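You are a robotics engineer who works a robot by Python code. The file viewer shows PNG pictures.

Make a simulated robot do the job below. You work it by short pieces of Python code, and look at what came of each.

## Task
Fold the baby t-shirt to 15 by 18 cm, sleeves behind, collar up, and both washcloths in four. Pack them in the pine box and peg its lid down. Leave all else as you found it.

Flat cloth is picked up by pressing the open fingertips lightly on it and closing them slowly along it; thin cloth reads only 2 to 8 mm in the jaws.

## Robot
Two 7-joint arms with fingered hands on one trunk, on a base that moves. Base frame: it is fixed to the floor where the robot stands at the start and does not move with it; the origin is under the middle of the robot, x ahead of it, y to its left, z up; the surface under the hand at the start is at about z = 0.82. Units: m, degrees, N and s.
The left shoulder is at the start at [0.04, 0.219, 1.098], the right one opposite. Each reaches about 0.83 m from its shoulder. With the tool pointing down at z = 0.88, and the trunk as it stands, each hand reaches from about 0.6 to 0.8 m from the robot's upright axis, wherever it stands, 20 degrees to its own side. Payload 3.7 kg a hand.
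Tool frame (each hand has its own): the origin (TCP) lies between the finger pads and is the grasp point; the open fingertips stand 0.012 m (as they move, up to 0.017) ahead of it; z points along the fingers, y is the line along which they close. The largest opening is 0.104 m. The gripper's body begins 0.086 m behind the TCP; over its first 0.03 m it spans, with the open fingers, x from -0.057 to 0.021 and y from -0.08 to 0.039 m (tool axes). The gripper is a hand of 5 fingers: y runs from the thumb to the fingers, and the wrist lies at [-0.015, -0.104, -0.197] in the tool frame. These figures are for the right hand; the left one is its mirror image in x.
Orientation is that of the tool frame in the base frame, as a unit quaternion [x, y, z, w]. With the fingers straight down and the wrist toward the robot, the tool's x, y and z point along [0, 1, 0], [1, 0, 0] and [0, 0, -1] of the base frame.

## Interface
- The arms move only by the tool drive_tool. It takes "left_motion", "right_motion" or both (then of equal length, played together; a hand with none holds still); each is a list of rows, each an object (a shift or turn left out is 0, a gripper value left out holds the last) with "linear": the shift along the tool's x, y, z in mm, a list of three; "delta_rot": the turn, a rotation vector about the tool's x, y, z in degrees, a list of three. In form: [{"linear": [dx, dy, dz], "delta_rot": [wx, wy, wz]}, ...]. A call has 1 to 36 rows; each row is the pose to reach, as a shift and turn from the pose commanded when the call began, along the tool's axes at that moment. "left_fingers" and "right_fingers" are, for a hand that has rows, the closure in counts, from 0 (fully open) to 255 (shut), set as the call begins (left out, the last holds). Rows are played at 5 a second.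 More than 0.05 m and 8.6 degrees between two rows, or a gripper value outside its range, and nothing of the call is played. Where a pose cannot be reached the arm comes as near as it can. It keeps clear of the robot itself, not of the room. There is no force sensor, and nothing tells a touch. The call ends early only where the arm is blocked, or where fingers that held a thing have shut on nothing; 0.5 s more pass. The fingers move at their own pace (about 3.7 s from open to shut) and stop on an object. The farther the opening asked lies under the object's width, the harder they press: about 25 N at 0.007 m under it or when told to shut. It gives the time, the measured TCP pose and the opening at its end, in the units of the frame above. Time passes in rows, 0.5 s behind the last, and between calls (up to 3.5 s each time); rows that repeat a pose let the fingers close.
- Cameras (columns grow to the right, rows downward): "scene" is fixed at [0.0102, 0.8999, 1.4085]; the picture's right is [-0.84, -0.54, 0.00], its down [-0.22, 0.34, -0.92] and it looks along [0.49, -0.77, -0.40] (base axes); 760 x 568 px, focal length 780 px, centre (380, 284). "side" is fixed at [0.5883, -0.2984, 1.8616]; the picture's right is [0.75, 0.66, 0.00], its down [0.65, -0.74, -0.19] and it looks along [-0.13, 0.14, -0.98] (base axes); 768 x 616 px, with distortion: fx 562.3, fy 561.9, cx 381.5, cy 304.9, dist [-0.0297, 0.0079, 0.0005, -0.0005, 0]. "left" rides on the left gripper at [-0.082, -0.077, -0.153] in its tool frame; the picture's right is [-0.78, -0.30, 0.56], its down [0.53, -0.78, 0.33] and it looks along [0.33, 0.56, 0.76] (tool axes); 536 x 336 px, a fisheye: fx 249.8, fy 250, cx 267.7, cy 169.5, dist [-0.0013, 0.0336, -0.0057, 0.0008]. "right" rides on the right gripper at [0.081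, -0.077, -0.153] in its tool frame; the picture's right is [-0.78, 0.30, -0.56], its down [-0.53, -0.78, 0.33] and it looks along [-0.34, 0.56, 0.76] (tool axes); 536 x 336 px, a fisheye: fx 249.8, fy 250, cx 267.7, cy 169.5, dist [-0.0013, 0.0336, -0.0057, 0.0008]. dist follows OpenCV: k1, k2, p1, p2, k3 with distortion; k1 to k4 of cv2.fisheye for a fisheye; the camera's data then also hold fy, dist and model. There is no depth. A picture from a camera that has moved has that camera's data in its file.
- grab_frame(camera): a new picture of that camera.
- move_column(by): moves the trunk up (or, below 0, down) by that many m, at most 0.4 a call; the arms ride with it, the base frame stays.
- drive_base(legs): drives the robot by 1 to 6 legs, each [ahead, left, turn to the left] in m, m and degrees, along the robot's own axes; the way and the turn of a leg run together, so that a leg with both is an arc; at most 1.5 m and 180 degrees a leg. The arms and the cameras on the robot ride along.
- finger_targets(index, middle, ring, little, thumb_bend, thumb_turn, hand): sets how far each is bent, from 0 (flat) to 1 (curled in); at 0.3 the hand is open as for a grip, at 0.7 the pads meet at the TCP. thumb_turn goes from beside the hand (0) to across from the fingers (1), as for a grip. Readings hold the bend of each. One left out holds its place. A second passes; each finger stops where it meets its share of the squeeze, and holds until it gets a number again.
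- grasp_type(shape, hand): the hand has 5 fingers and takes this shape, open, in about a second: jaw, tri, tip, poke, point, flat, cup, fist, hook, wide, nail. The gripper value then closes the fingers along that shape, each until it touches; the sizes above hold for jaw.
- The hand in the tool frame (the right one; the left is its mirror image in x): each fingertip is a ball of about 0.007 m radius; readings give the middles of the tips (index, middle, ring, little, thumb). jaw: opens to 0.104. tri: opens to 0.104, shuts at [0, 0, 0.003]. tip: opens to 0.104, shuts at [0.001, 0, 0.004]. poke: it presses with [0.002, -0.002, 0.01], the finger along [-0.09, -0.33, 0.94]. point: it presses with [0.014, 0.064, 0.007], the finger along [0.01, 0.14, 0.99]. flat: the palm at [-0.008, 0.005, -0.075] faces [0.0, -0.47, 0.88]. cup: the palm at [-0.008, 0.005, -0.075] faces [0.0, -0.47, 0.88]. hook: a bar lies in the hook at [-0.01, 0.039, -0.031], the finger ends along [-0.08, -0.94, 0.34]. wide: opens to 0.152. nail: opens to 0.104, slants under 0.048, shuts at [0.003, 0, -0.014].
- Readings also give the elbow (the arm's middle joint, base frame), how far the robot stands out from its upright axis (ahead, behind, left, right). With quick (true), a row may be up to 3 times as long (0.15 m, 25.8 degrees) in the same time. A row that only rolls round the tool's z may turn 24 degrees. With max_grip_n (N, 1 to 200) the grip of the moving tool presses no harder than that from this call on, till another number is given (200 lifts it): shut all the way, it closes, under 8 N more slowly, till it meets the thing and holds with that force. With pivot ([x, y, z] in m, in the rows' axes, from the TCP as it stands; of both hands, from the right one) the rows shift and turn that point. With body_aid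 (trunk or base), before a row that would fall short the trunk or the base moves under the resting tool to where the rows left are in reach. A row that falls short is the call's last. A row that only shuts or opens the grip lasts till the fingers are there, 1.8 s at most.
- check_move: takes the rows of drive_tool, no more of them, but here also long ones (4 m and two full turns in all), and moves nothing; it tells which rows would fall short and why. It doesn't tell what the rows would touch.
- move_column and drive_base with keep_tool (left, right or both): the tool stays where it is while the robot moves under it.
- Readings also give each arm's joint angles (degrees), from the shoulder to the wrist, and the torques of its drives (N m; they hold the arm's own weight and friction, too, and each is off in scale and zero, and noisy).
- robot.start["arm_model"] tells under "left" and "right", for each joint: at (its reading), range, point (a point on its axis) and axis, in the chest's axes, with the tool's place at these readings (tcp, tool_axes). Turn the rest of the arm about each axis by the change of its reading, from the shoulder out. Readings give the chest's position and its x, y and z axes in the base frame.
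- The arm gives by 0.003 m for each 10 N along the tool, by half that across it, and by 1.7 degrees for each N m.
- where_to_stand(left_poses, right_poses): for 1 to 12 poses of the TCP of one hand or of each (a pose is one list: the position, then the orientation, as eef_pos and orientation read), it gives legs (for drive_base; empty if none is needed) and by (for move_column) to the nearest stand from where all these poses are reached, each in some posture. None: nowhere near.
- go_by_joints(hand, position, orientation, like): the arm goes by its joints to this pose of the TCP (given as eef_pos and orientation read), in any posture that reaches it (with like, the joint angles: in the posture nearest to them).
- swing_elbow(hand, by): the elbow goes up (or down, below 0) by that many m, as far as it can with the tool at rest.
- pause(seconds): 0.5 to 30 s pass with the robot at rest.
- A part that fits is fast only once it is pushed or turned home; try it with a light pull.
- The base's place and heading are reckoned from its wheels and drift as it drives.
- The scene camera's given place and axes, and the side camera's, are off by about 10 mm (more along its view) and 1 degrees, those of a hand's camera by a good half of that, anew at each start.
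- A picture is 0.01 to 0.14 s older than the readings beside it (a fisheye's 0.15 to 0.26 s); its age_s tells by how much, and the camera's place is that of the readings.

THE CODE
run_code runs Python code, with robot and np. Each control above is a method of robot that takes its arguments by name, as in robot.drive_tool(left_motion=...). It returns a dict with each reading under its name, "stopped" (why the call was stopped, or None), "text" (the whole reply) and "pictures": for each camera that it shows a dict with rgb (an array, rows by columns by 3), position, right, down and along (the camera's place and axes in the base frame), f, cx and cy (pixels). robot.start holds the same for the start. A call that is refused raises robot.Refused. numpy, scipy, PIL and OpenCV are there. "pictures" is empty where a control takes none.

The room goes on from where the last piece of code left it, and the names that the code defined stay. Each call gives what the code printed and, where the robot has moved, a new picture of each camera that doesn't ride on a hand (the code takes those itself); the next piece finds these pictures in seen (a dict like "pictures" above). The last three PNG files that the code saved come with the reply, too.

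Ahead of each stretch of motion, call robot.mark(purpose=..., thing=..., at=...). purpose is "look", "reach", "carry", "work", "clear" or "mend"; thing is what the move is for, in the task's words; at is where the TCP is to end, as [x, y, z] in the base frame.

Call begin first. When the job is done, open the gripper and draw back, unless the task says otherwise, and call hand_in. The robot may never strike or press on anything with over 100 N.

Request:
begin()

```text
The code runs in /workdir/runs/start0.
t: 0.0
left_eef_pos: [0.4381, 0.2677, 1.0453]
left_orientation: [0.71, 0.705, -0.004, 0.001]
left_finger_gap: 0.1035
left_shape: jaw
left_bend: [0.3, 0.3, 0.3, 0.3, 0.3, 0.97]
left_fingertips: [[-0.006, 0.0586, 0.0035], [0.0114, 0.0589, 0.0038], [0.028, 0.0607, 0.0004], [0.0431, 0.057, -0.0199], [0.0, -0.0592, 0.0026]]
left_joint angles: [79.4, 61.7, -45.2, 121.7, 73.1, -101.0, 49.8]
left_joint torques: [9.61, 0.06, 6.56, -0.65, -0.61, 0.47, 0.18]
left_elbow: [0.2031, 0.4921, 1.082]
right_eef_pos: [0.5881, -0.1578, 0.9968]
right_orientation: [0.707, 0.707, -0.005, -0.001]
right_finger_gap: 0.1037
right_shape: jaw
right_bend: [0.3, 0.3, 0.3, 0.3, 0.3, 0.97]
right_fingertips: [[0.0068, 0.0578, 0.0023], [-0.0113, 0.0582, 0.004], [-0.0282, 0.0585, -0.0001], [-0.0434, 0.0574, -0.0192], [0.0005, -0.0591, 0.0019]]
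right_joint angles: [82.1, 32.9, -59.7, 91.1, -126.2, 92.6, -132.8]
right_joint torques: [16.86, -0.01, 4.97, 0.41, -0.32, -0.66, -0.05]
right_elbow: [0.315, -0.3769, 1.0712]
trunk travel left (down, up): [-0.336, 0.136]
robot x, y, heading: [-0.0004, -0.0002, 0.3]
stands out: [0.66, 0.38, 0.57, 0.46]
chest position: [0.0022, 0.0007, 1.0979]
chest axes: [[1.0, 0.0, -0.002], [0.0, 1.0, -0.0006], [0.002, 0.0006, 1.0]]
at 0 s; pictures: scene, side
```

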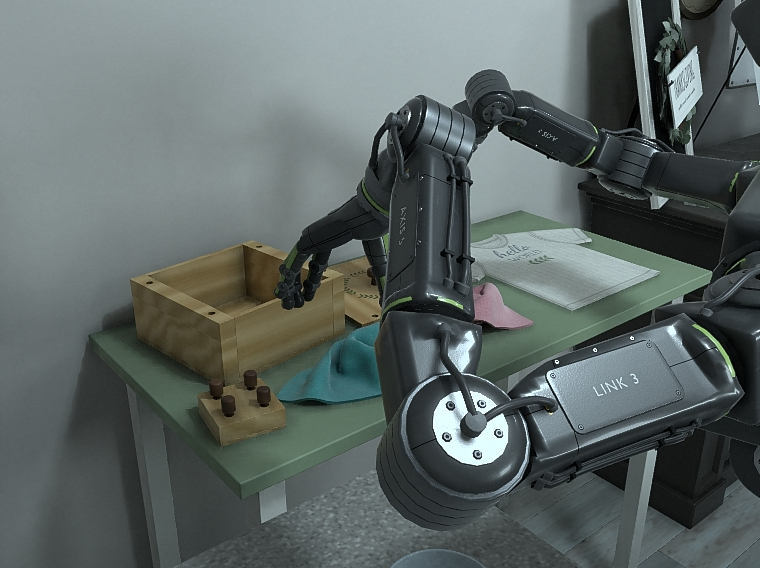

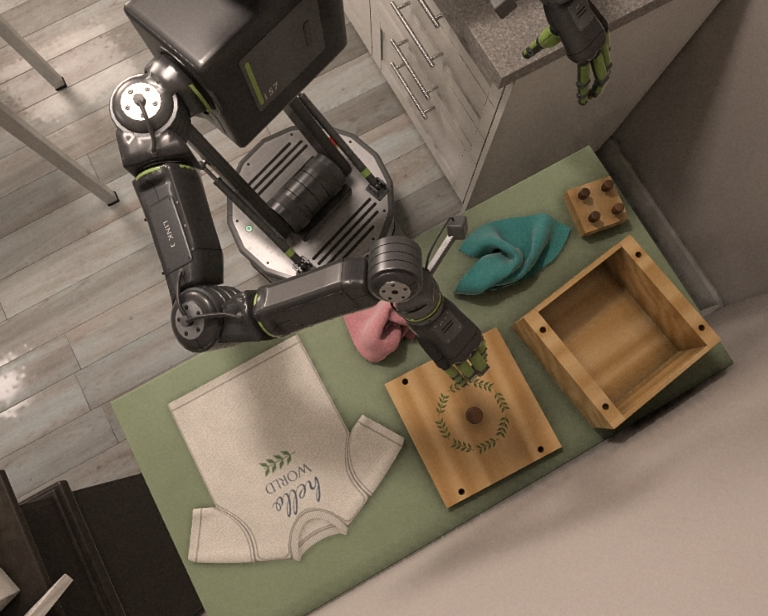

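```python
import numpy as np, cv2, json
from PIL import Image
print(robot.start.keys())
for k,v in robot.start['pictures'].items():
    print(k,{a:b for a,b in v.items() if a!='rgb'})
print(robot.start['arm_model'])
print([m for m in dir(robot) if not m.startswith('_')])
L=robot.grab_frame(camera='left'); R=robot.grab_frame(camera='right')
print(L['text'])
for k,v in list(L['pictures'].items())+list(R['pictures'].items()):
    print(k,{a:b for a,b in v.items() if a!='rgb'})
Image.fromarray(L['pictures']['left']['rgb']).resize((1072,672),Image.LANCZOS).save('l.png')
Image.fromarray(R['pictures']['right']['rgb']).resize((1072,672),Image.LANCZOS).save('r.png')
Image.fromarray(robot.start['pictures']['side']['rgb']).resize((1536,1232),Image.LANCZOS).save('s.png')
```

```text
dict_keys(['stopped', 'text', 't', 'left_eef_pos', 'left_orientation', 'left_finger_gap', 'left_shape', 'left_bend', 'left_fingertips', 'left_joint angles', 'left_joint torques', 'left_elbow', 'right_eef_pos', 'right_orientation', 'right_finger_gap', 'right_shape', 'right_bend', 'right_fingertips', 'right_joint angles', 'right_joint torques', 'right_elbow', 'trunk travel left (down, up)', 'robot x, y, heading', 'stands out', 'chest position', 'chest axes', 'pictures', 'arm_model'])
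scene {'position': array([0.0102, 0.8999, 1.4085]), 'right': array([-0.844 , -0.5363,  0.    ]), 'down': array([-0.2164,  0.3406, -0.915 ]), 'along': array([ 0.4907, -0.7723, -0.4035]), 'f': 780.3, 'cx': 380.0, 'cy': 284.0, 'age_s': 0.075}
right {'position': array([ 0.5126, -0.0752,  1.15  ]), 'right': array([ 0.2993, -0.773 ,  0.5593]), 'down': array([-0.7804, -0.5356, -0.3227]), 'along': array([ 0.549 , -0.3399, -0.7636]), 'f': 249.8, 'cx': 267.7, 'cy': 169.5, 'fy': 250.0, 'dist': array([-0.0013,  0.0336, -0.0057,  0.0008]), 'model': 'fisheye', 'age_s': 0.229}
left {'position': array([0.3615, 0.1878, 1.199 ]), 'right': array([-0.3035, -0.7773, -0.5511]), 'down': array([-0.7734,  0.5389, -0.3341]), 'along': array([ 0.5566,  0.3247, -0.7646]), 'f': 249.8, 'cx': 267.7, 'cy': 169.5, 'fy': 250.0, 'dist': array([-0.0013,  0.0336, -0.0057,  0.0008]), 'model': 'fisheye', 'age_s': 0.193}
side {'position': array([ 0.5883, -0.2984,  1.8616]), 'right': array([0.7498, 0.6616, 0.    ]), 'down': array([ 0.6494, -0.736 , -0.1914]), 'along': array([-0.1266,  0.1435, -0.9815]), 'f': 562.3, 'cx': 381.5, 'cy': 304.9, 'fy': 561.9, 'dist': array([-0.0297,  0.0079,  0.0005, -0.0005,  0.    ]), 'model': 'radial', 'age_s': 0.075}
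{'left': {'at': [79.43, 61.69, -45.21, 121.74, 73.13, -100.97, 49.8], 'range': [[-66.0, 170.0], [-23.0, 147.0], [-147.0, 147.0], [2.0, 144.0], [-164.0, 164.0], [-115.0, 115.0], [-172.0, 172.0]], 'point': [[0.0378, 0.1499, 0.0008], [0.0378, 0.2184, 0.0008], [0.0822, 0.3022, -0.0073], [0.2006, 0.491, -0.0147], [0.2525, 0.4321, 0.0403], [0.3293, 0.2829, 0.1473], [0.3625, 0.2824, 0.1034]], 'axis': [[0.0, -1.0, -0.0006], [0.1814, -0.0006, 0.9834], [-0.4664, -0.8804, 0.0855], [0.4811, -0.3336, -0.8107], [-0.3859, 0.7497, -0.5376], [-0.6136, -0.6437, -0.4573], [-0.6028, 0.0079, 0.7978]], 'slides': [False, False, False, False, False, False, False], 'tcp': [0.4339, 0.2662, -0.0497], 'tool_axes': [[0.0065, 1.0, -0.0049], [1.0, -0.0065, 0.0013], [0.0013, -0.005, -1.0]]}, 'right': {'at': [82.1, 32.88, -59.69, 91.07, -126.25, 92.61, -132.81], 'range': [[-66.0, 170.0], [-23.0, 147.0], [-147.0, 147.0], [2.0, 144.0], [-164.0, 164.0], [-115.0, 115.0], [-172.0, 172.0]], 'point': [[0.0378, -0.1513, 0.0006], [0.0378, -0.2198, 0.0005], [0.117, -0.2715, -0.0103], [0.3124, -0.3775, -0.0269], [0.3776, -0.3193, 0.0121], [0.4806, -0.173, 0.0996], [0.5135, -0.1732, 0.0555]], 'axis': [[0.0, -1.0, -0.0006], [-0.1354, 0.0006, -0.9908], [0.8321, -0.5428, -0.114], [-0.1546, -0.4245, 0.8921], [0.517, 0.7347, 0.4392], [-0.5875, 0.6777, -0.4421], [0.5983, -0.0041, -0.8013]], 'slides': [False, False, False, False, False, False, False], 'tcp': [0.5842, -0.159, -0.0982], 'tool_axes': [[0.0004, 1.0, -0.0048], [1.0, -0.0004, -0.0044], [-0.0044, -0.0048, -1.0]]}}
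['Refused', 'start']
taken
left {'position': array([0.3615, 0.1878, 1.199 ]), 'right': array([-0.3035, -0.7773, -0.5511]), 'down': array([-0.7734,  0.5389, -0.3341]), 'along': array([ 0.5566,  0.3247, -0.7646]), 'f': 249.8, 'cx': 267.7, 'cy': 169.5, 'fy': 250.0, 'dist': array([-0.0013,  0.0336, -0.0057,  0.0008]), 'model': 'fisheye', 'age_s': 0.193}
right {'position': array([ 0.5126, -0.0752,  1.15  ]), 'right': array([ 0.2993, -0.773 ,  0.5593]), 'down': array([-0.7804, -0.5356, -0.3227]), 'along': array([ 0.549 , -0.3399, -0.7636]), 'f': 249.8, 'cx': 267.7, 'cy': 169.5, 'fy': 250.0, 'dist': array([-0.0013,  0.0336, -0.0057,  0.0008]), 'model': 'fisheye', 'age_s': 0.229}
at 0 s; pictures: l.png, r.png, s.png
```

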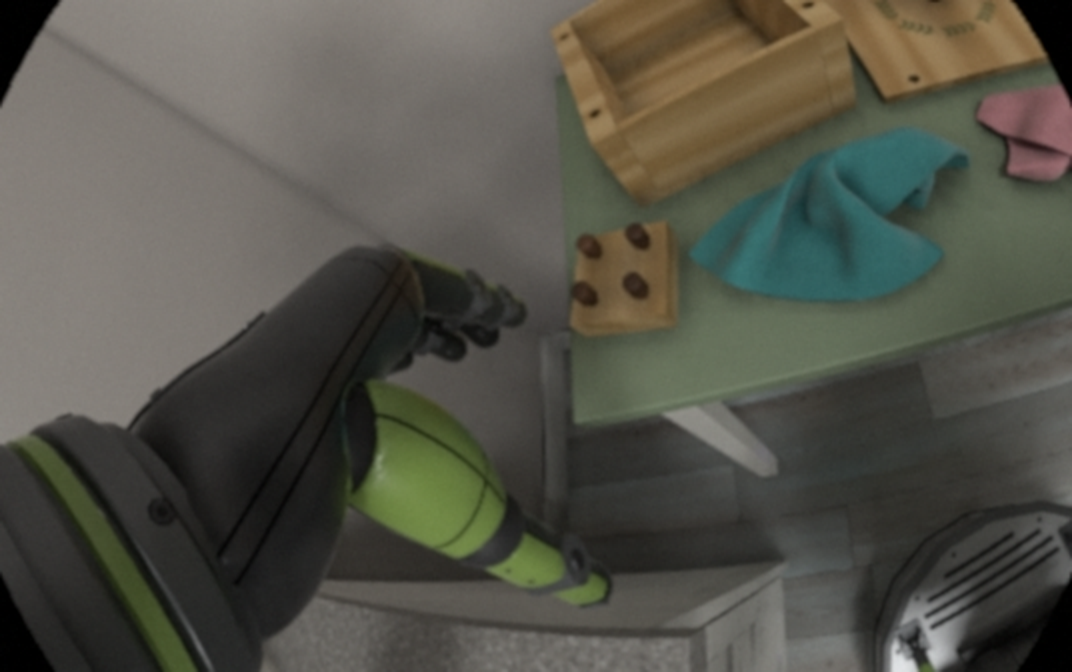

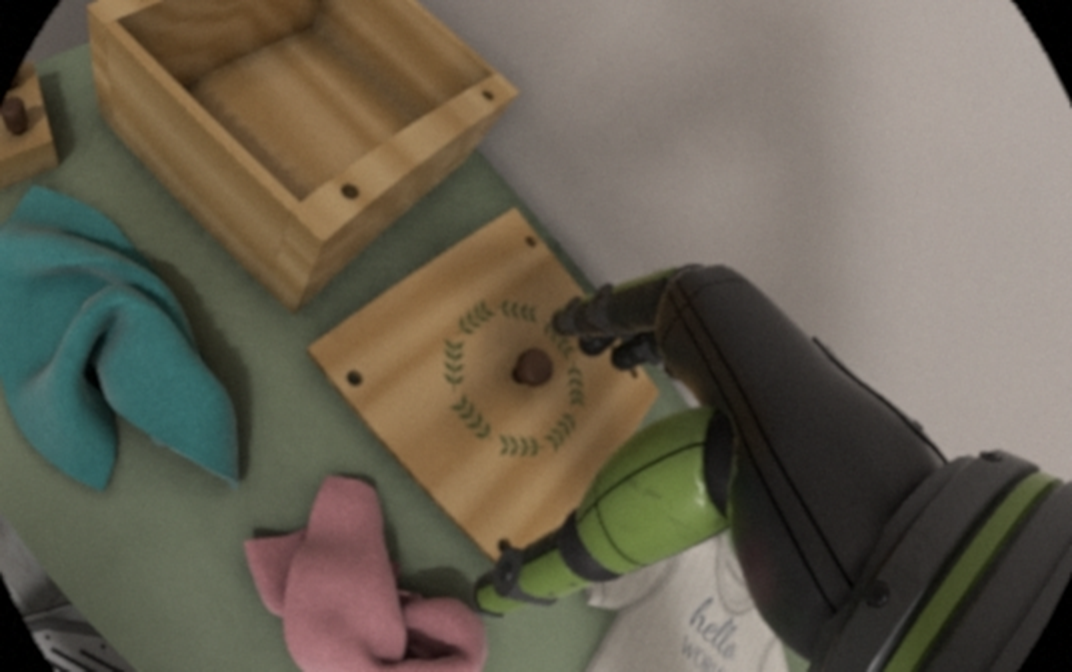

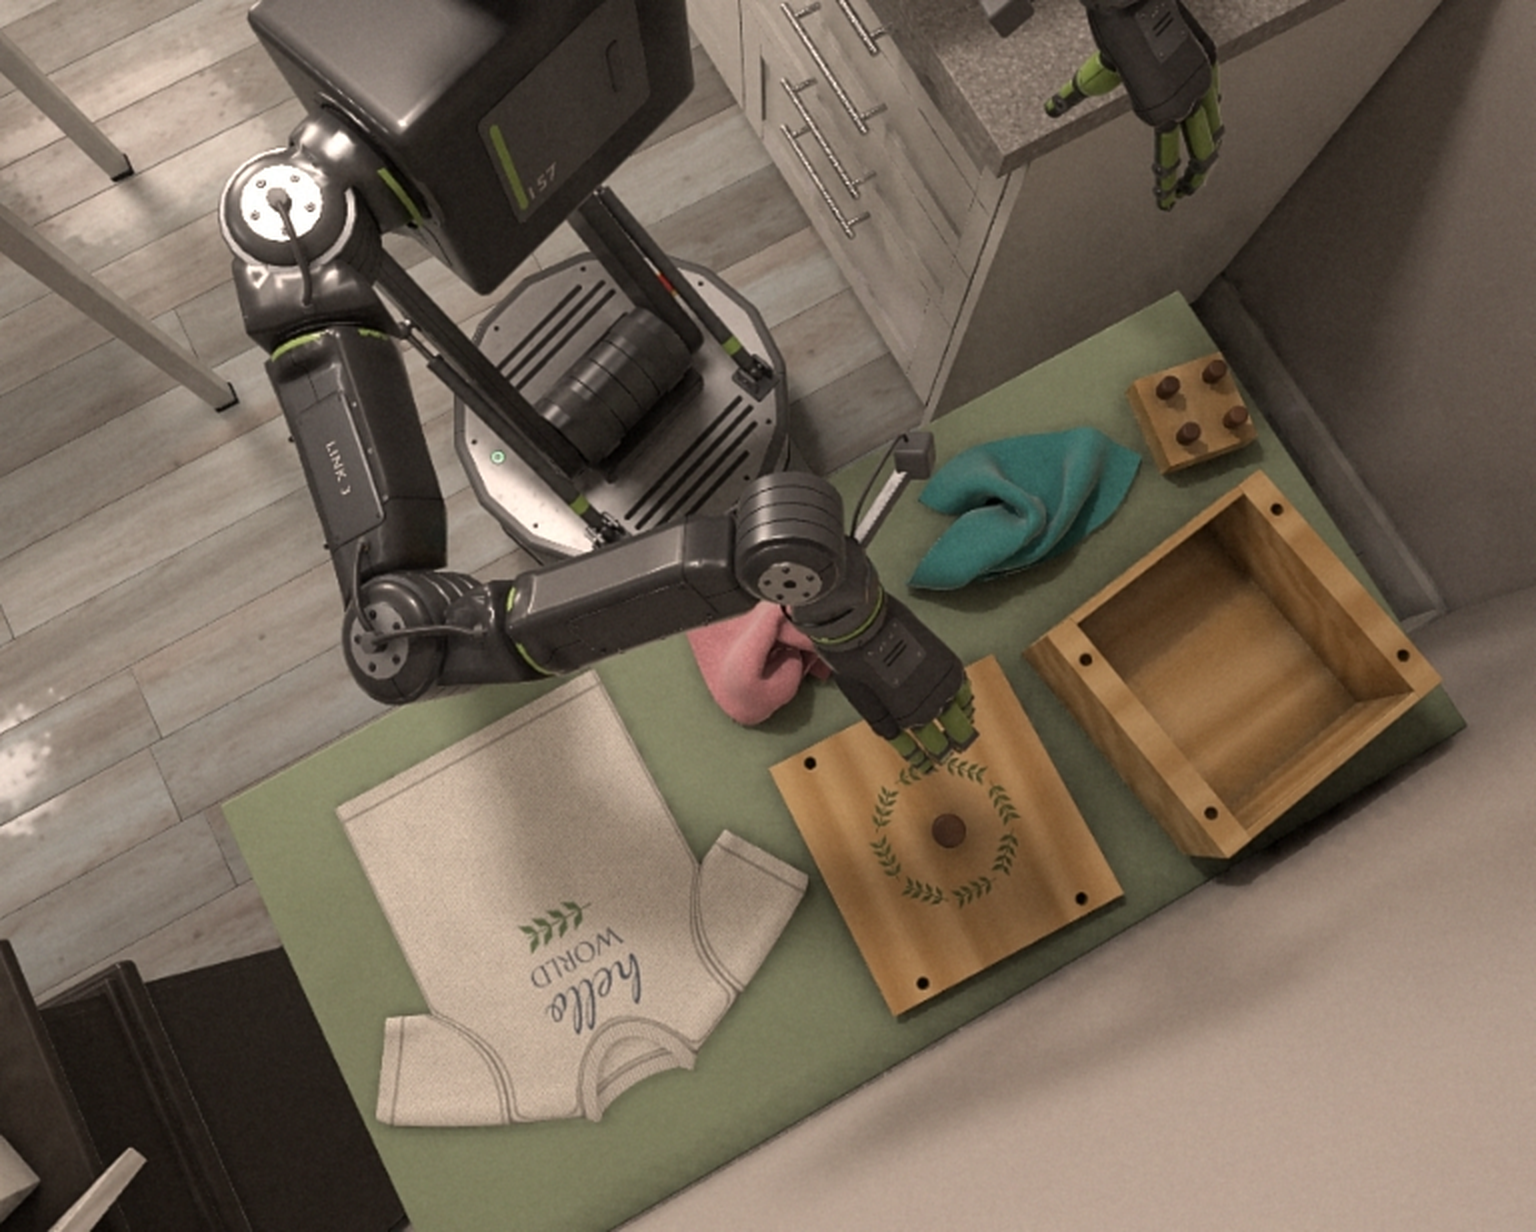

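```python
from scipy.spatial.transform import Rotation as Rot
from scipy.optimize import least_squares
np.set_printoptions(precision=4,suppress=True,linewidth=150)
def camR(c): return np.stack([c['right'],c['down'],c['along']],1)
def proj(c,P):
    P=np.asarray(P,float); sh=P.shape[:-1]
    Q=(P.reshape(-1,3)-c['position'])@camR(c)
    fx=c['f']; fy=c.get('fy',fx); m=c.get('model')
    if m=='fisheye':
        r=np.hypot(Q[:,0],Q[:,1])+1e-12; th=np.arctan2(r,Q[:,2]); k=c['dist']
        td=th*(1+k[0]*th**2+k[1]*th**4+k[2]*th**6+k[3]*th**8)
        x=Q[:,0]/r*td; y=Q[:,1]/r*td
    else:
        x=Q[:,0]/Q[:,2]; y=Q[:,1]/Q[:,2]
        if m=='radial':
            k1,k2,p1,p2,k3=c['dist']; r2=x*x+y*y; s=1+k1*r2+k2*r2**2+k3*r2**3
            x,y=x*s+2*p1*x*y+p2*(r2+2*x*x), y*s+p1*(r2+2*y*y)+2*p2*x*y
    return np.stack([fx*x+c['cx'],fy*y+c['cy']],-1).reshape(sh+(2,))
def ray(c,uv):
    uv=np.asarray(uv,float).reshape(-1,2); fx=c['f']; fy=c.get('fy',fx); m=c.get('model')
    x=(uv[:,0]-c['cx'])/fx; y=(uv[:,1]-c['cy'])/fy
    if m=='fisheye':
        td=np.hypot(x,y)+1e-12; th=td.copy(); k=c['dist']
        for _ in range(30): th=td/(1+k[0]*th**2+k[1]*th**4+k[2]*th**6+k[3]*th**8)
        d=np.stack([x/td*np.sin(th),y/td*np.sin(th),np.cos(th)],1)
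    else:
        if m=='radial':
            k1,k2,p1,p2,k3=c['dist']; x0,y0=x.copy(),y.copy()
            for _ in range(20):
                r2=x*x+y*y; s=1+k1*r2+k2*r2**2+k3*r2**3
                x,y=(x0-(2*p1*x*y+p2*(r2+2*x*x)))/s,(y0-(p1*(r2+2*y*y)+2*p2*x*y))/s
        d=np.stack([x,y,np.ones_like(x)],1)
    d=d@camR(c).T
    return d/np.linalg.norm(d,axis=1,keepdims=True)
def onz(c,uv,z):
    d=ray(c,uv); t=(z-c['position'][2])/d[:,2]
    P=c['position']+d*t[:,None]
    return P[0] if np.ndim(uv)==1 else P
def tri(obs):
    A=np.zeros((3,3)); b=np.zeros(3)
    for c,uv in obs:
        d=ray(c,uv)[0]; M=np.eye(3)-np.outer(d,d); A+=M; b+=M@c['position']
    P=np.linalg.solve(A,b)
    return P,[np.round(proj(c,P)-uv,1) for c,uv in obs]
S0=robot.start['pictures']['side']; C0=robot.start['pictures']['scene']; L0=L['pictures']['left']; R0=R['pictures']['right']
for n,uv in dict(tFL=(590,146),tFR=(111,402),tBL=(733,363)).items(): print(n,onz(S0,uv,0.82))
print(tri([(S0,(590,146)),(C0,(241,487)),(L0,(288,211))]))
print(tri([(S0,(111,402)),(C0,(712,271))]))
print(tri([(S0,(733,363)),(C0,(89,336))]))
Image.fromarray(C0['rgb']).crop((60,180,740,520)).resize((2040,1020),Image.LANCZOS).save('c.png')
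```

```text
tFL [0.5528 0.376  0.82  ]
tFR [ 0.2016 -0.6112  0.82  ]
tBL [1.0204 0.2062 0.82  ]
(array([0.5476, 0.3587, 0.8187]), [array([-7.5,  4.6]), array([ 0.5, -0.1]), array([-9.1, -0.1])])
(array([ 0.2091, -0.6069,  0.8291]), [array([2.2, 0.9]), array([ 2.2, -0.6])])
(array([1.0173, 0.2035, 0.8202]), [array([-2.1,  0. ]), array([-1.9, -0.9])])
at 0 s; pictures: none, as the robot has not moved
```

```python
TH=np.radians(-19.6)
U=np.array([np.cos(TH),np.sin(TH),0]); V=np.array([-np.sin(TH),np.cos(TH),0]); Z=np.array([0,0,1.])
TR=np.stack([U,V,Z],1)
def W(u,v=None,z=None):
    if v is None: return np.asarray(u,float)@TR.T
    return U*u+V*v+Z*z
def T(P): return np.asarray(P,float)@TR
def ortho(c,z=0.82,ur=(0.33,0.93),vr=(-0.56,0.6),res=0.0008,grid=0.05,name=None,marks=None,gain=1.0):
    us=np.arange(ur[1],ur[0],-res); vs=np.arange(vr[1],vr[0],-res)
    VV,UU=np.meshgrid(vs,us)
    P=UU[...,None]*U+VV[...,None]*V+z*Z
    uv=proj(c,P).astype(np.float32)
    im=cv2.remap(c['rgb'],uv[...,0],uv[...,1],cv2.INTER_CUBIC)
    im=np.clip(im.astype(float)*gain,0,255).astype(np.uint8)
    if grid:
        ov=im.copy()
        for u in np.arange(np.ceil(ur[0]/grid)*grid,ur[1],grid):
            y=int(round((ur[1]-u)/res)); cv2.line(ov,(0,y),(im.shape[1],y),(255,255,0),1)
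        for v in np.arange(np.ceil(vr[0]/grid)*grid,vr[1],grid):
            x=int(round((vr[1]-v)/res)); cv2.line(ov,(x,0),(x,im.shape[0]),(255,255,0),1)
        im=cv2.addWeighted(ov,0.25,im,0.75,0)
        for u in np.arange(np.ceil(ur[0]/grid)*grid,ur[1],grid):
            y=int(round((ur[1]-u)/res)); cv2.putText(im,'%.2f'%u,(2,y-2),0,0.4,(255,255,0),1,cv2.LINE_AA)
        for v in np.arange(np.ceil(vr[0]/grid)*grid,vr[1],grid):
            x=int(round((vr[1]-v)/res)); cv2.putText(im,'%.2f'%v,(x+2,12),0,0.4,(255,255,0),1,cv2.LINE_AA)
    if marks is not None:
        for m in marks:
            cv2.drawMarker(im,(int(round((vr[1]-m[1])/res)),int(round((ur[1]-m[0])/res))),(255,0,0),cv2.MARKER_CROSS,10,1)
    if name: Image.fromarray(im).save(name)
    return im
ortho(S0,name='o.png')
for n,uv in dict(tFL=(590,146),tFR=(111,402),tBL=(733,363)).items(): print(n,T(onz(S0,uv,0.82)))
Image.fromarray(C0['rgb']).crop((60,180,740,520)).resize((2040,1020),Image.LANCZOS).save('c.png')
```

```text
tFL [0.3947 0.5397 0.82  ]
tFR [ 0.395  -0.5082  0.82  ]
tBL [0.8921 0.5365 0.82  ]
at 0 s; pictures: o.png
```

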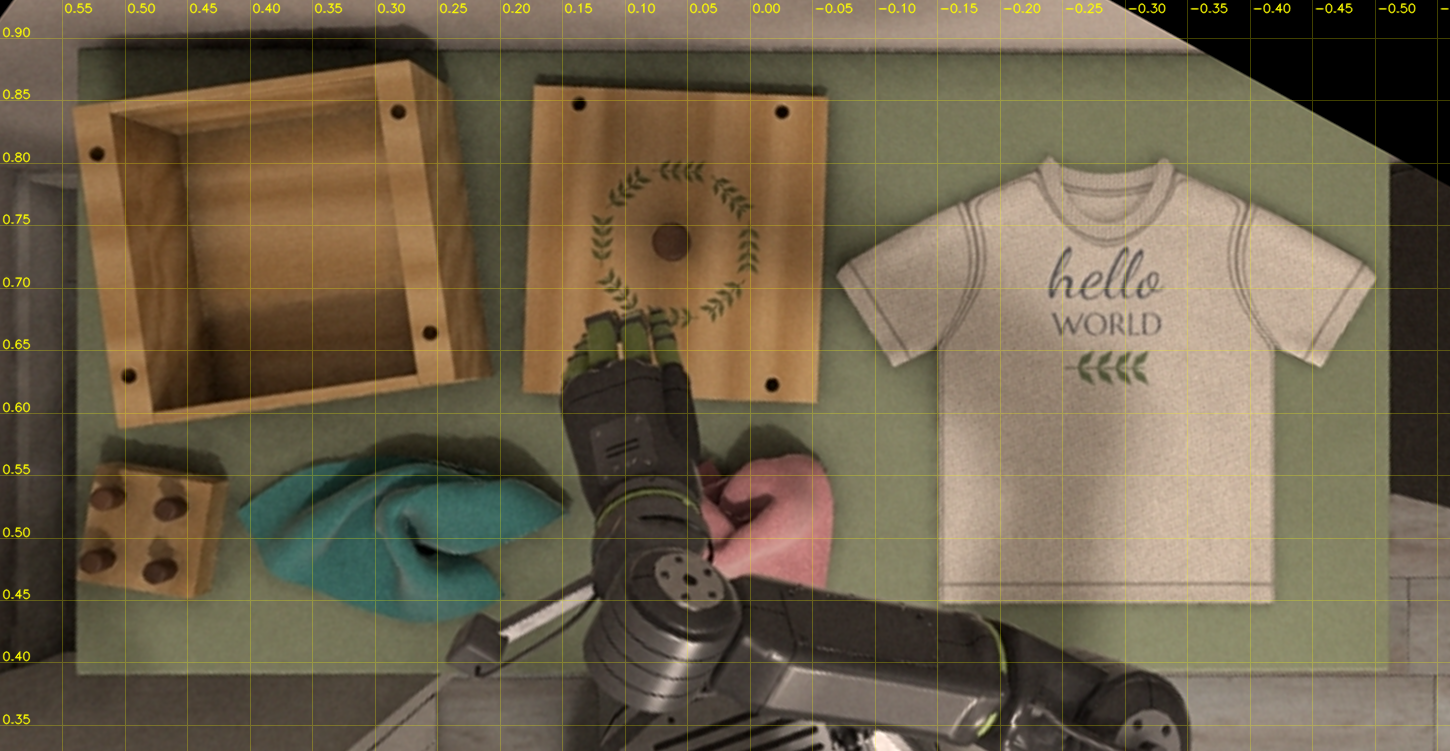

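```python
AM=robot.start['arm_model']
def rodr(a,t):
    K=np.array([[0,-a[2],a[1]],[a[2],0,-a[0]],[-a[1],a[0],0]]); return np.eye(3)+np.sin(t)*K+(1-np.cos(t))*K@K
AMn={h:dict(at=np.array(AM[h]['at']),rng=np.array(AM[h]['range']),pt=np.array(AM[h]['point']),ax=np.array(AM[h]['axis'])/np.linalg.norm(AM[h]['axis'],axis=1,keepdims=True),tcp=np.array(AM[h]['tcp']),R=Rot.from_matrix(np.array(AM[h]['tool_axes']).T).as_matrix()) for h in('left','right')}
def fk(h,q):
    m=AMn[h]; R=np.eye(3); t=np.zeros(3); pts=[]; axs=[]
    for i in range(7):
        pts.append(R@m['pt'][i]+t); axs.append(R@m['ax'][i])
        Ri=rodr(m['ax'][i],np.radians(q[i]-m['at'][i])); ti=m['pt'][i]-Ri@m['pt'][i]
        t=R@ti+t; R=R@Ri
    return R@m['tcp']+t,R@m['R'],np.array(pts),np.array(axs)
def ik(h,p,R,q0,it=60,marg=4):
    m=AMn[h]; q=np.array(q0,float); lo=m['rng'][:,0]+marg; hi=m['rng'][:,1]-marg; mid=(lo+hi)/2; hw=(hi-lo)/2
    for k in range(it):
        P,Rc,pts,axs=fk(h,q)
        e=np.r_[p-P,0.2*Rot.from_matrix(R@Rc.T).as_rotvec()]
        J=np.vstack([np.cross(axs,P-pts).T,0.2*axs.T])
        Ji=J.T@np.linalg.inv(J@J.T+1e-4*np.eye(6))
        g=-((q-mid)/hw)**5*0.15*(k<it-10)
        dq=Ji@e+(np.eye(7)-Ji@J)@g
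        dq*=min(1,0.3/(np.abs(dq).max()+1e-9))
        q=np.clip(q+np.degrees(dq),lo,hi)
        if k>25 and np.linalg.norm(e)<1e-4: break
    return q,np.linalg.norm(e)
for h in('left','right'):
    P,Rc,pts,axs=fk(h,AMn[h]['at']); print(h,(pts-P)@Rc, axs[6]@Rc)
for n,uv in dict(counterfloor=(465,210),counterfloor2=(345,10),leg1=(113,202),leg2=(61,87),dark=(143,474),dark2=(67,481)).items(): print(n,T(onz(S0,uv,0.0)))
for z in (0.85,0.9,0.95): print('counter top',T(onz(S0,(500,84),z)),T(onz(S0,(440,0),z)),T(onz(S0,(680,0),z)))
for z in (0.1,0.2,0.3): print('base',[T(onz(S0,uv,z))[:2] for uv in [(228,210),(394,205),(300,127),(285,280)]])
Image.fromarray(C0['rgb']).resize((1520,1136),Image.LANCZOS).point(lambda x:min(255,int(255*(x/255)**0.7))).save('c2.png')
```

```text
left [[-0.1191 -0.3953 -0.0504]
 [-0.0506 -0.3957 -0.0508]
 [ 0.0335 -0.3519 -0.043 ]
 [ 0.2231 -0.2347 -0.0364]
 [ 0.1643 -0.1824 -0.0911]
 [ 0.015  -0.1044 -0.1972]
 [ 0.015  -0.0713 -0.1533]] [ 0.     -0.6018 -0.7986]
right [[ 0.007  -0.5468 -0.0964]
 [-0.0615 -0.5468 -0.096 ]
 [-0.1131 -0.4675 -0.0853]
 [-0.2189 -0.272  -0.0691]
 [-0.1609 -0.207  -0.1086]
 [-0.015  -0.1045 -0.1973]
 [-0.015  -0.0714 -0.1533]] [-0.      0.6018  0.7986]
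counterfloor [0.1823 0.5112 0.    ]
counterfloor2 [-0.728   0.5239  0.    ]
leg1 [-0.445  -0.5561 -0.    ]
leg2 [-0.9566 -0.5462  0.    ]
dark [ 0.4499 -0.8445  0.    ]
dark2 [ 0.3518 -1.0696  0.    ]
counter top [0.2026 0.4372 0.85  ] [-0.0228  0.4299  0.85  ] [0.2158 0.8717 0.85  ]
counter top [0.225  0.4115 0.9   ] [0.0106 0.4046 0.9   ] [0.2375 0.8244 0.9   ]
counter top [0.2473 0.3857 0.95  ] [0.0441 0.3792 0.95  ] [0.2592 0.7772 0.95  ]
base [array([-0.1726, -0.2066]), array([0.0789, 0.2822]), array([-0.323 ,  0.1394]), array([ 0.1316, -0.1497])]
base [array([-0.1256, -0.1996]), array([0.1116, 0.2615]), array([-0.2675,  0.1268]), array([ 0.1613, -0.146 ])]
base [array([-0.0787, -0.1926]), array([0.1442, 0.2407]), array([-0.212 ,  0.1141]), array([ 0.191 , -0.1422])]
at 0 s; pictures: c2.png
```

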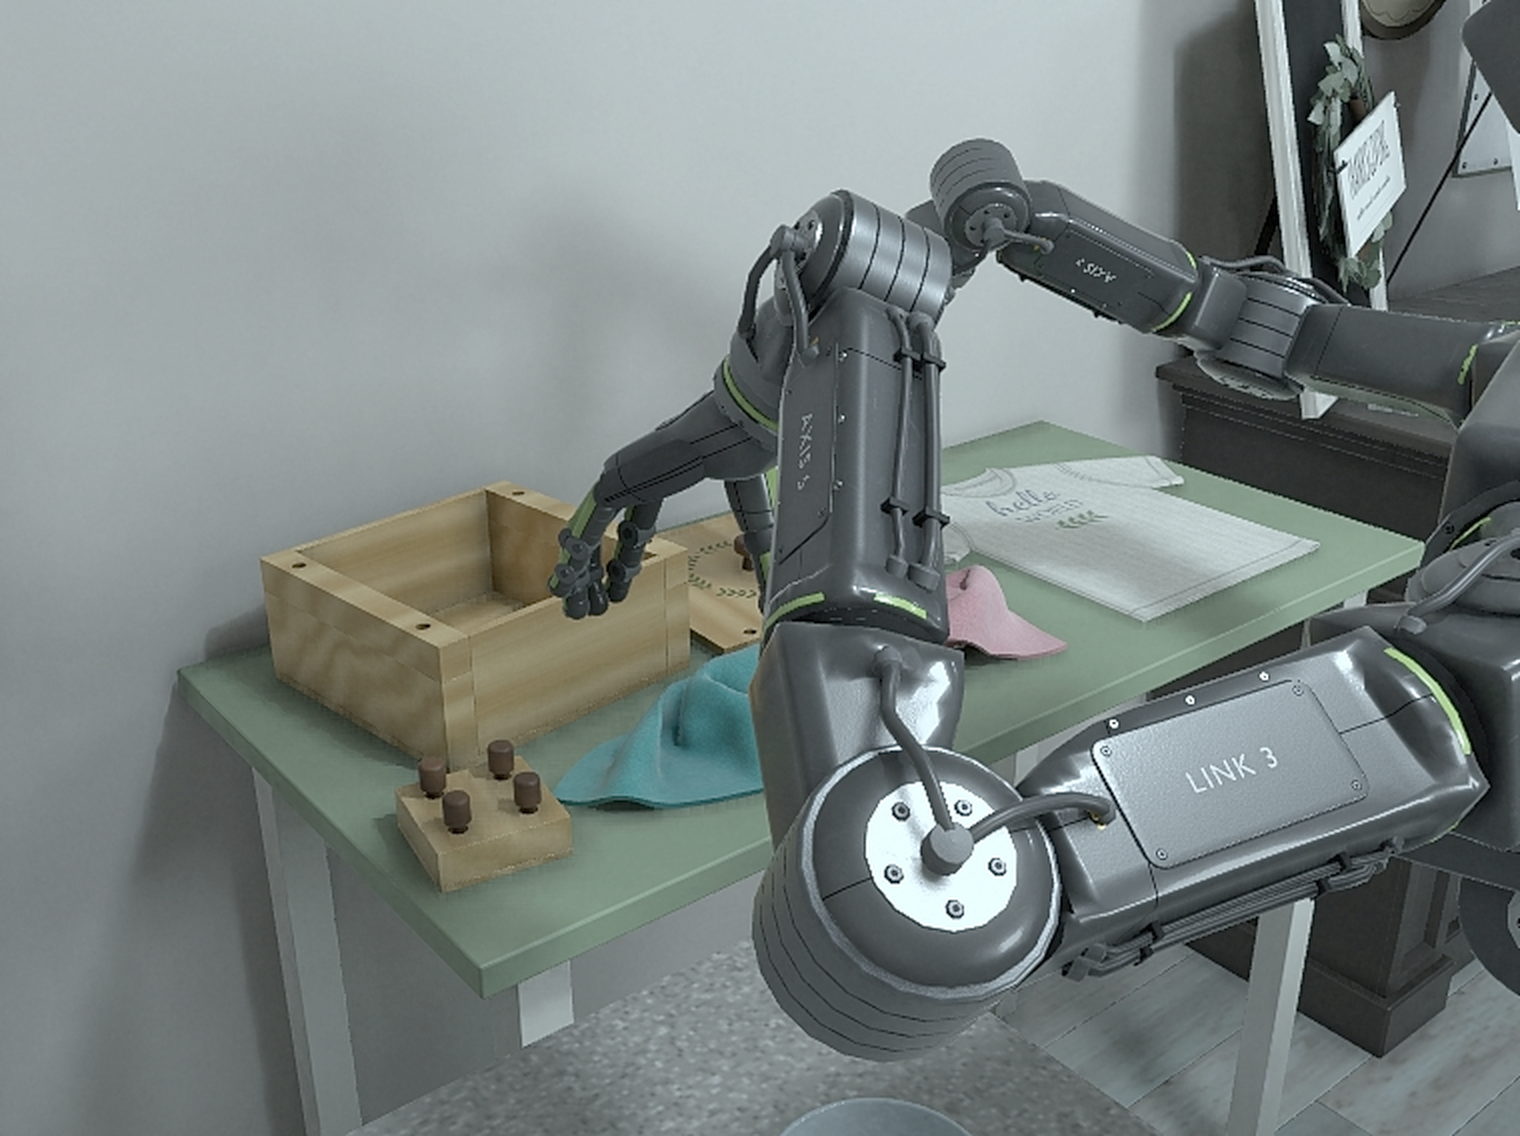

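```python
def crop(c,u,v,r=30,s=10,gam=1.0,step=10):
    im=c['rgb']; u0,v0=int(u-r),int(v-r)
    M=np.array([[1/s,0,u0-0.5+0.5/s],[0,1/s,v0-0.5+0.5/s]])
    o=cv2.warpAffine(im,M,(2*r*s,2*r*s),flags=cv2.INTER_CUBIC|cv2.WARP_INVERSE_MAP)
    o=(255*(o/255.)**gam).astype(np.uint8)
    for x in range((u0//step+1)*step,u0+2*r,step):
        X=int((x-u0+0.5)*s); cv2.line(o,(X,0),(X,8),(255,255,0),1); cv2.putText(o,str(x),(X-12,20),0,0.4,(255,255,0),1,cv2.LINE_AA)
    for y in range((v0//step+1)*step,v0+2*r,step):
        Y=int((y-v0+0.5)*s); cv2.line(o,(0,Y),(8,Y),(255,255,0),1); cv2.putText(o,str(y),(10,Y+4),0,0.4,(255,255,0),1,cv2.LINE_AA)
    return o
def blob(c,uv,r=6):
    g=c['rgb'].astype(float).mean(2); u,v=uv
    for _ in range(3):
        iu,iv=int(round(u)),int(round(v)); p=g[max(iv-r,0):iv+r+1,max(iu-r,0):iu+r+1]
        bg=np.percentile(p,60); w=np.clip((bg-p)-0.35*(bg-p.min()),0,None)
        yy,xx=np.mgrid[max(iv-r,0):max(iv-r,0)+p.shape[0],max(iu-r,0):max(iu-r,0)+p.shape[1]]
        w=w*(np.hypot(xx-u,yy-v)<r)
        u,v=(w*xx).sum()/w.sum(),(w*yy).sum()/w.sum()
    return np.array([u,v])
P,e=tri([(S0,(68,578)),(C0,(660,207))]); print('frame foot',T(P),e)
for z in (0.7,0.8,0.9,1.0): print(z,T(onz(C0,(578,184),z)),T(onz(S0,(4,470),z)),T(onz(C0,(440,562),z)))
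OBS={}
def add(n,c,uv,r=None): OBS.setdefault(n,[]).append((c,blob(c,uv,r) if r else np.array(uv,float)))
add('bNL',S0,(638,254.5),5); add('bFL',S0,(701,327),5); add('bFR',S0,(605,406),5); add('bNR',S0,(542.5,329.5),5)
add('lNR',S0,(405,381),5); add('lFR',S0,(461,491.5),5); add('lFL',S0,(540,449),5)
add('bNL',C0,(211.5,312.5),4); add('bFL',C0,(149.5,282.5),4); add('bFR',C0,(259,246),3); add('lNL',C0,(374.5,316),4)
add('bNL',L0,(297,56.5),4); add('bFL',L0,(282,17.5),3); add('lNL',L0,(456.5,39),4)
add('bNR',R0,(174.5,95),6); add('bFR',R0,(244,47),4); add('lNL',R0,(177,188.5),6); add('lFL',R0,(265,120.5),4)
for n,o in OBS.items():
    if len(o)>1: P,e=tri(o); print(n,T(P),e)
```

```text
frame foot [ 0.6383 -0.6739  0.8605] [array([0.9, 0.3]), array([ 0.7, -0.2])]
0.7 [ 1.2077 -1.1161  0.7   ] [ 0.3843 -0.8036  0.7   ] [0.2523 0.3315 0.7   ]
0.8 [ 0.996  -0.8385  0.8   ] [ 0.4075 -0.7416  0.8   ] [0.1754 0.4048 0.8   ]
0.9 [ 0.7843 -0.5608  0.9   ] [ 0.4308 -0.6796  0.9   ] [0.0986 0.4782 0.9   ]
1.0 [ 0.5726 -0.2831  1.    ] [ 0.454  -0.6177  1.    ] [0.0217 0.5515 1.    ]
bNL [0.6339 0.424  0.9261] [array([-5.8,  4.7]), array([ 3.7, -0. ]), array([-9.,  1.])]
bFL [0.7937 0.4478 0.9239] [array([-6.1,  5.1]), array([4.2, 0.2]), array([-7.7,  1.2])]
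bFR [0.8261 0.2371 0.9196] [array([-3.7,  4.7]), array([3.3, 2.6]), array([-2.6, -8.4])]
bNR [0.6646 0.2107 0.9173] [array([-6.3,  4.7]), array([-6.2, -9.1])]
lFL [0.8415 0.1226 0.8349] [array([-6.1,  1.8]), array([-2.2, -5.7])]
lNL [0.6372 0.1176 0.8253] [array([9.1, 1.5]), array([-4.9, -0.5]), array([ 1.9, -4.5])]
at 0 s; pictures: none, as the robot has not moved
```

```python
def sheet(items,name,cols=4,**k):
    ims=[crop(c,u,v,**k) for c,u,v in items]
    while len(ims)%cols: ims.append(np.zeros_like(ims[0]))
    Image.fromarray(np.vstack([np.hstack(ims[i:i+cols]) for i in range(0,len(ims),cols)])).save(name)
def tips(r,h):
    R=Rot.from_quat(r[h+'_orientation']).as_matrix(); return np.array(r[h+'_eef_pos'])+np.array(r[h+'_fingertips'])@R.T
print(proj(S0,tips(robot.start,'left')),proj(C0,tips(robot.start,'left')),proj(L0,tips(robot.start,'left')),proj(R0,tips(robot.start,'right')),proj(S0,tips(robot.start,'right')))
sheet([(S0,530,52),(S0,585,95),(L0,255,160),(L0,295,290),(R0,287,162),(R0,247,295),(C0,292,295),(S0,590,150),(L0,288,211),(C0,241,487),(S0,172,404),(C0,657,273)],'k.png',r=20,s=10,gam=0.7)
```

```text
[[569.143  109.3414]
 [575.7861 102.3462]
 [583.6265  95.0269]
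 [592.1077  80.1439]
 [514.7989  62.4841]] [[319.654  295.4666]
 [310.0281 301.2396]
 [299.3138 303.5565]
 [292.3091 292.314 ]
 [406.4372 321.7584]] [[254.7805 155.4665]
 [240.371  166.0227]
 [224.5228 172.9626]
 [198.2142 177.7977]
 [294.7669 290.8   ]] [[280.5341 154.5671]
 [294.6531 166.0366]
 [310.9386 174.1436]
 [336.8581 177.2027]
 [240.8835 289.7645]] [[472.7864 366.505 ]
 [465.3066 375.6003]
 [458.8036 383.888 ]
 [453.5597 390.4358]
 [412.7961 319.8946]]
at 0 s; pictures: k.png
```

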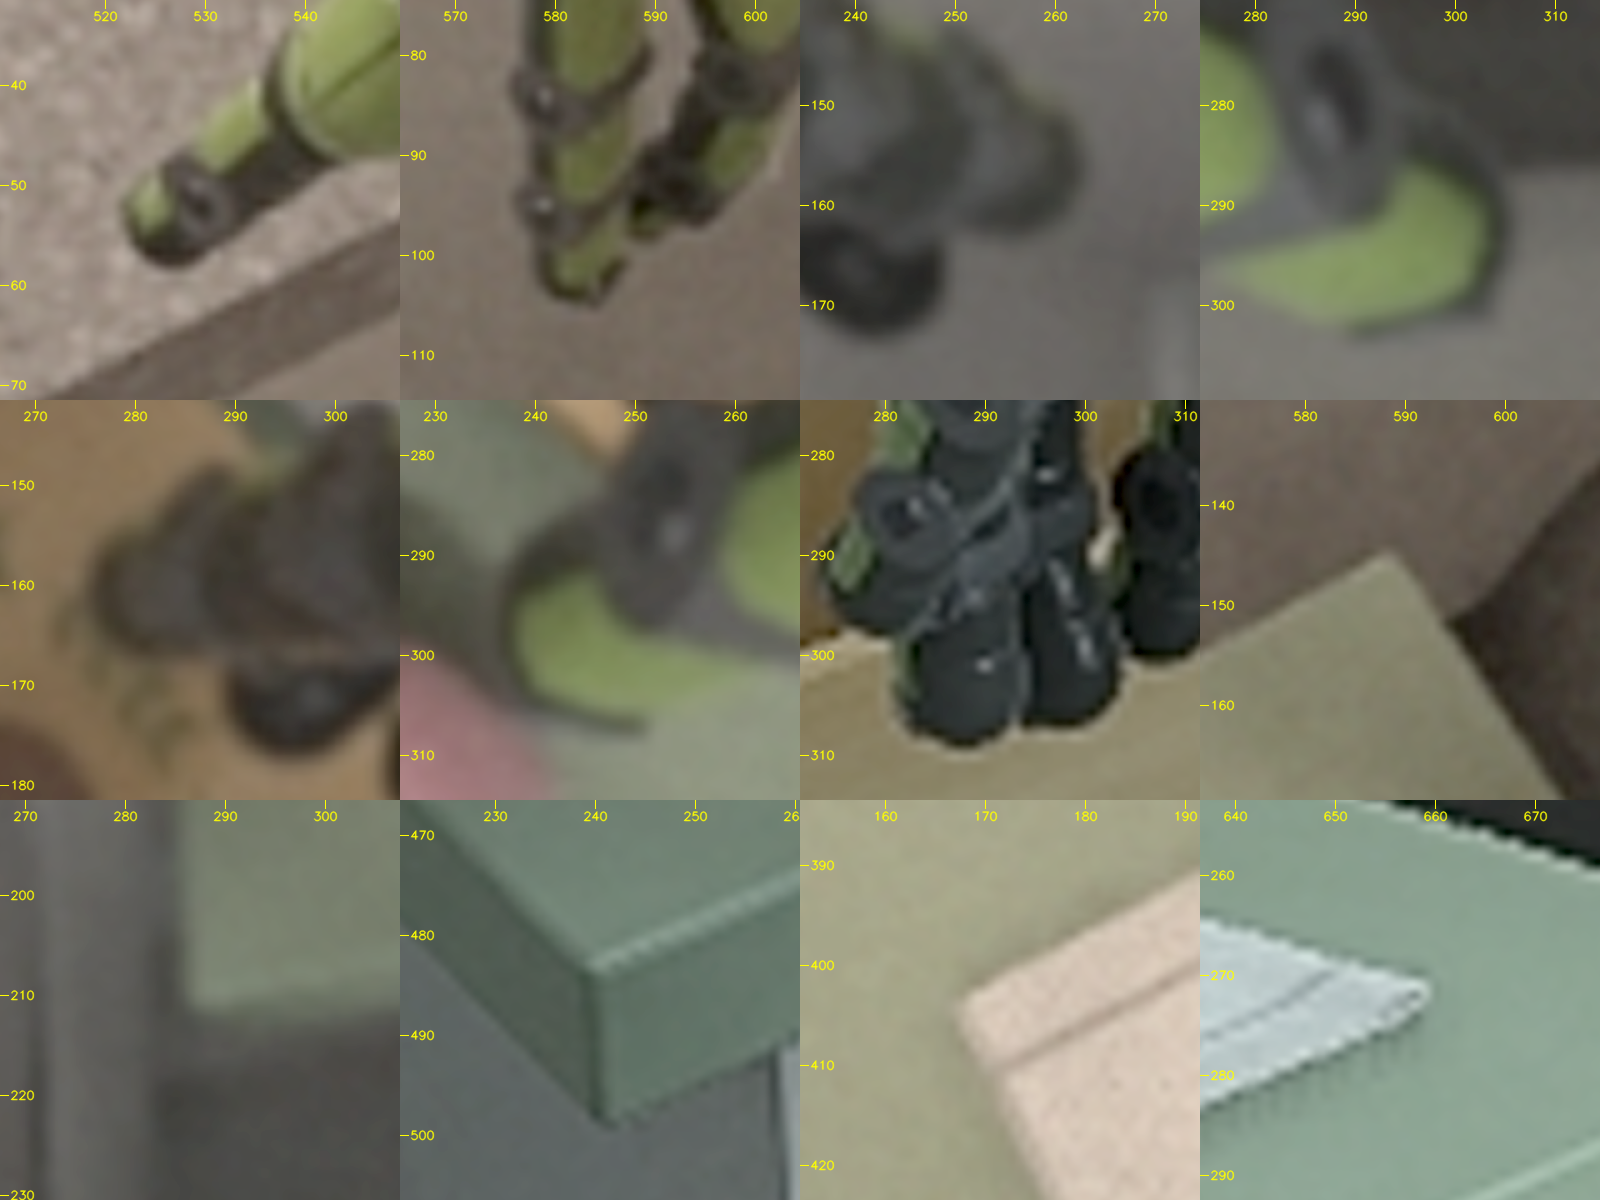

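```python
PICS={}   # id -> dict(c, cam, ep, r)
def reg(pid,c,cam,ep=0,r=None): PICS[pid]=dict(c=c,cam=cam,ep=ep,r=r)
reg('S0',S0,'side'); reg('C0',C0,'scene'); reg('L0',L0,'left',0,robot.start); reg('R0',R0,'right',0,robot.start)
OB=[]  # (pid,name,uv,sigma)
def ob(pid,n,uv,r=None,s=0.7):
    uv=blob(PICS[pid]['c'],uv,r) if r else np.array(uv,float); OB.append((pid,n,uv,s)); return uv
for n,o in OBS.items():
    for c,uv in o: OB.append(([k for k in PICS if PICS[k]['c'] is c][0],n,uv,0.7))
ob('S0','tFL',(588.5,144.5)); ob('C0','tFL',(240,484)); ob('L0','tFL',(286,208.5),s=1.5)
ob('S0','tFR',(110.5,401.5),s=1); ob('C0','tFR',(712,271),s=1); ob('S0','tBL',(733,363),s=1); ob('C0','tBL',(89,335.5),s=1)
ob('S0','hemR',(167.3,404)); ob('C0','hemR',(659.8,271))
TIPOB=[] # (pid, reading, hand, idx, uv, sigma, epoch, poseid)
for pid,i,uv,s in [('S0',4,(526.7,53.5),1),('S0',0,(583.3,100.3),1.5),('C0',0,(308,294),1.5),('C0',1,(297.5,301),1),('C0',2,(287.5,303),1),('C0',3,(280.5,292),1.5),('L0',0,(255.7,156.2),1.2),('L0',1,(242,166.7),1.2),('L0',4,(296,293),2)]:
    TIPOB.append((pid,robot.start,'left',i,np.array(uv),s,0,'L0'))
for i,uv,s in [(0,(283,160.3),1.2),(1,(296,170.3),1.2),(4,(245.5,297),2)]: TIPOB.append(('R0',robot.start,'right',i,np.array(uv),s,0,'R0'))
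PAR={}; ZTAB=['tFL','tFR','tBL']; SAMEZ=[['bNL','bFL','bFR','bNR'],['lNL','lFL','lFR','lNR']]
def getp(P,k,n): return P.get(k,np.zeros(n))
EPC={0:np.zeros(3)}
def epT(P,ep):
    # reckoned -> true
    if ep==0: return np.eye(3),np.zeros(3)
    d=getp(P,('ep',ep),3); R=rodr(Z,d[2]); c=EPC[ep]
    return R,c-R@c+np.array([d[0],d[1],0])
def corr(c,cam,ep=0,pid=None,P=None):
    P=PAR if P is None else P
    R=camR(c); p=np.array(c['position'],float); m=getp(P,('cam',cam),6)
    p=p+R@m[:3]; R=R@Rot.from_rotvec(m[3:]).as_matrix()
    if cam in('left','right'):
        o=getp(P,('off',pid),6); p=p+o[:3]+getp(P,('arm',cam),3); R=Rot.from_rotvec(o[3:]).as_matrix()@R
        Re,te=epT(P,ep); p=Re@p+te; R=Re@R
    d=dict(c); d.update(position=p,right=R[:,0],down=R[:,1],along=R[:,2]); return d
def cc(pid,P=None): x=PICS[pid]; return corr(x['c'],x['cam'],x['ep'],pid,P)
def solve(verbose=True):
    keys={}; pri={}
    for cam in('side','scene'): pri[('cam',cam)]=np.r_[.008,.008,.014,[np.radians(.8)]*3]
    for cam in('left','right'): pri[('cam',cam)]=np.r_[[.004]*3,[np.radians(.5)]*3]; pri[('arm',cam)]=np.array([.002]*3)
    used={o[0] for o in OB}|{o[0] for o in TIPOB}|{o[7] for o in TIPOB}
    for pid in used:
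        if pid not in PICS or PICS[pid]['cam'] in('left','right'): pri[('off',pid)]=np.r_[[.0015]*3,[np.radians(.25)]*3]
    for ep in EPC:
        if ep: pri[('ep',ep)]=np.array([.02,.02,.03])
    names={o[1] for o in OB}; init={}
    for n in names:
        oo=[(cc(o[0]),o[2]) for o in OB if o[1]==n]
        init[('pt',n)]=PAR.get(('pt',n),tri(oo)[0] if len(oo)>1 else onz(oo[0][0],oo[0][1],0.83))
    for k in pri: init[k]=PAR.get(k,np.zeros(len(pri[k])))
    ks=list(init); sl={}; i=0
    for k in ks: sl[k]=slice(i,i+len(init[k])); i+=len(init[k])
    def res(x,det=False):
        P={k:x[sl[k]] for k in ks}; cs={pid:cc(pid,P) for pid in used if pid in PICS}; r=[]; D=[]
        for pid,n,uv,s in OB: e=proj(cs[pid],P[('pt',n)])-uv; r.append(e/s); D.append((pid,n,e))
        for pid,rd,h,i,uv,s,ep,po in TIPOB:
            X=tips(rd,h)[i]+P[('off',po)][:3]+P[('arm',h)]; Re,te=epT(P,ep); e=proj(cs[pid],Re@X+te)-uv; r.append(e/s); D.append((pid,h+str(i),e))
        if det: return D
        for k in pri: r.append(P[k]/pri[k])
        zs=[P[('pt',n)][2] for n in ZTAB]; r.append((np.array(zs)-np.mean(zs))/0.0007); r.append([(np.mean(zs)-0.82)/0.004])
        for g in SAMEZ: zs=np.array([P[('pt',n)][2] for n in g if ('pt',n) in P]); r.append((zs-zs.mean())/0.0003)
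        for n in names: r.append([(P[('pt',n)][2]-0.85)/0.3])
        return np.concatenate(r)
    s=least_squares(res,np.concatenate([init[k] for k in ks]),x_scale=0.01,loss='soft_l1',f_scale=2)
    PAR.clear(); PAR.update({k:s.x[sl[k]].copy() for k in ks})
    if verbose:
        print('cost',s.cost,[(a,b,np.round(e,1).tolist()) for a,b,e in res(s.x,True) if np.abs(e).max()>1.5])
        for k in ks:
            if k[0] in('cam',): print(k,np.round(PAR[k][:3]*1000,1),np.round(np.degrees(PAR[k][3:]),2))
            if k[0] in('ep','arm'): print(k,PAR[k])
        for n in sorted(names): print(n,T(PAR[('pt',n)]))
solve()
ortho(cc('S0'),name='o.png'); 
a=ortho(cc('R0'),ur=(0.38,0.62),vr=(-0.12,0.45),res=0.0005,gain=1.4); b=ortho(cc('L0'),ur=(0.38,0.62),vr=(-0.12,0.45),res=0.0005,gain=1.4); d=ortho(cc('S0'),ur=(0.38,0.62),vr=(-0.12,0.45),res=0.0005,gain=1.4)
Image.fromarray(np.vstack([a,b,d])).save('o2.png')
```

```text
cost 10.22155158964048 [('L0', 'tFL', [0.7, 2.1])]
('cam', 'side') [-3.7  0.3  6.3] [-0.66 -0.7  -0.09]
('cam', 'scene') [1.3 4.6 5.7] [0.2  0.69 0.31]
('cam', 'left') [ 0.7 -1.   1.2] [-0.06 -0.47 -0.36]
('arm', 'left') [ 0.0006  0.0003 -0.0004]
('cam', 'right') [-2.  -4.7 -0.8] [0.02 0.06 0.51]
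('arm', 'right') [-0.0003 -0.0001  0.0012]
bFL [0.7889 0.4369 0.924 ]
bFR [0.8201 0.2248 0.924 ]
bNL [0.6318 0.4133 0.924 ]
bNR [0.6635 0.2005 0.924 ]
hemR [ 0.4527 -0.4364  0.8246]
lFL [0.8446 0.1151 0.8317]
lFR [ 0.8392 -0.0446  0.8316]
lNL [0.6312 0.1199 0.8316]
lNR [ 0.6246 -0.0378  0.8316]
tBL [0.888  0.5106 0.8184]
tFL [0.3952 0.5093 0.8188]
tFR [ 0.397  -0.5292  0.8186]
at 0 s; pictures: o.png, o2.png
```

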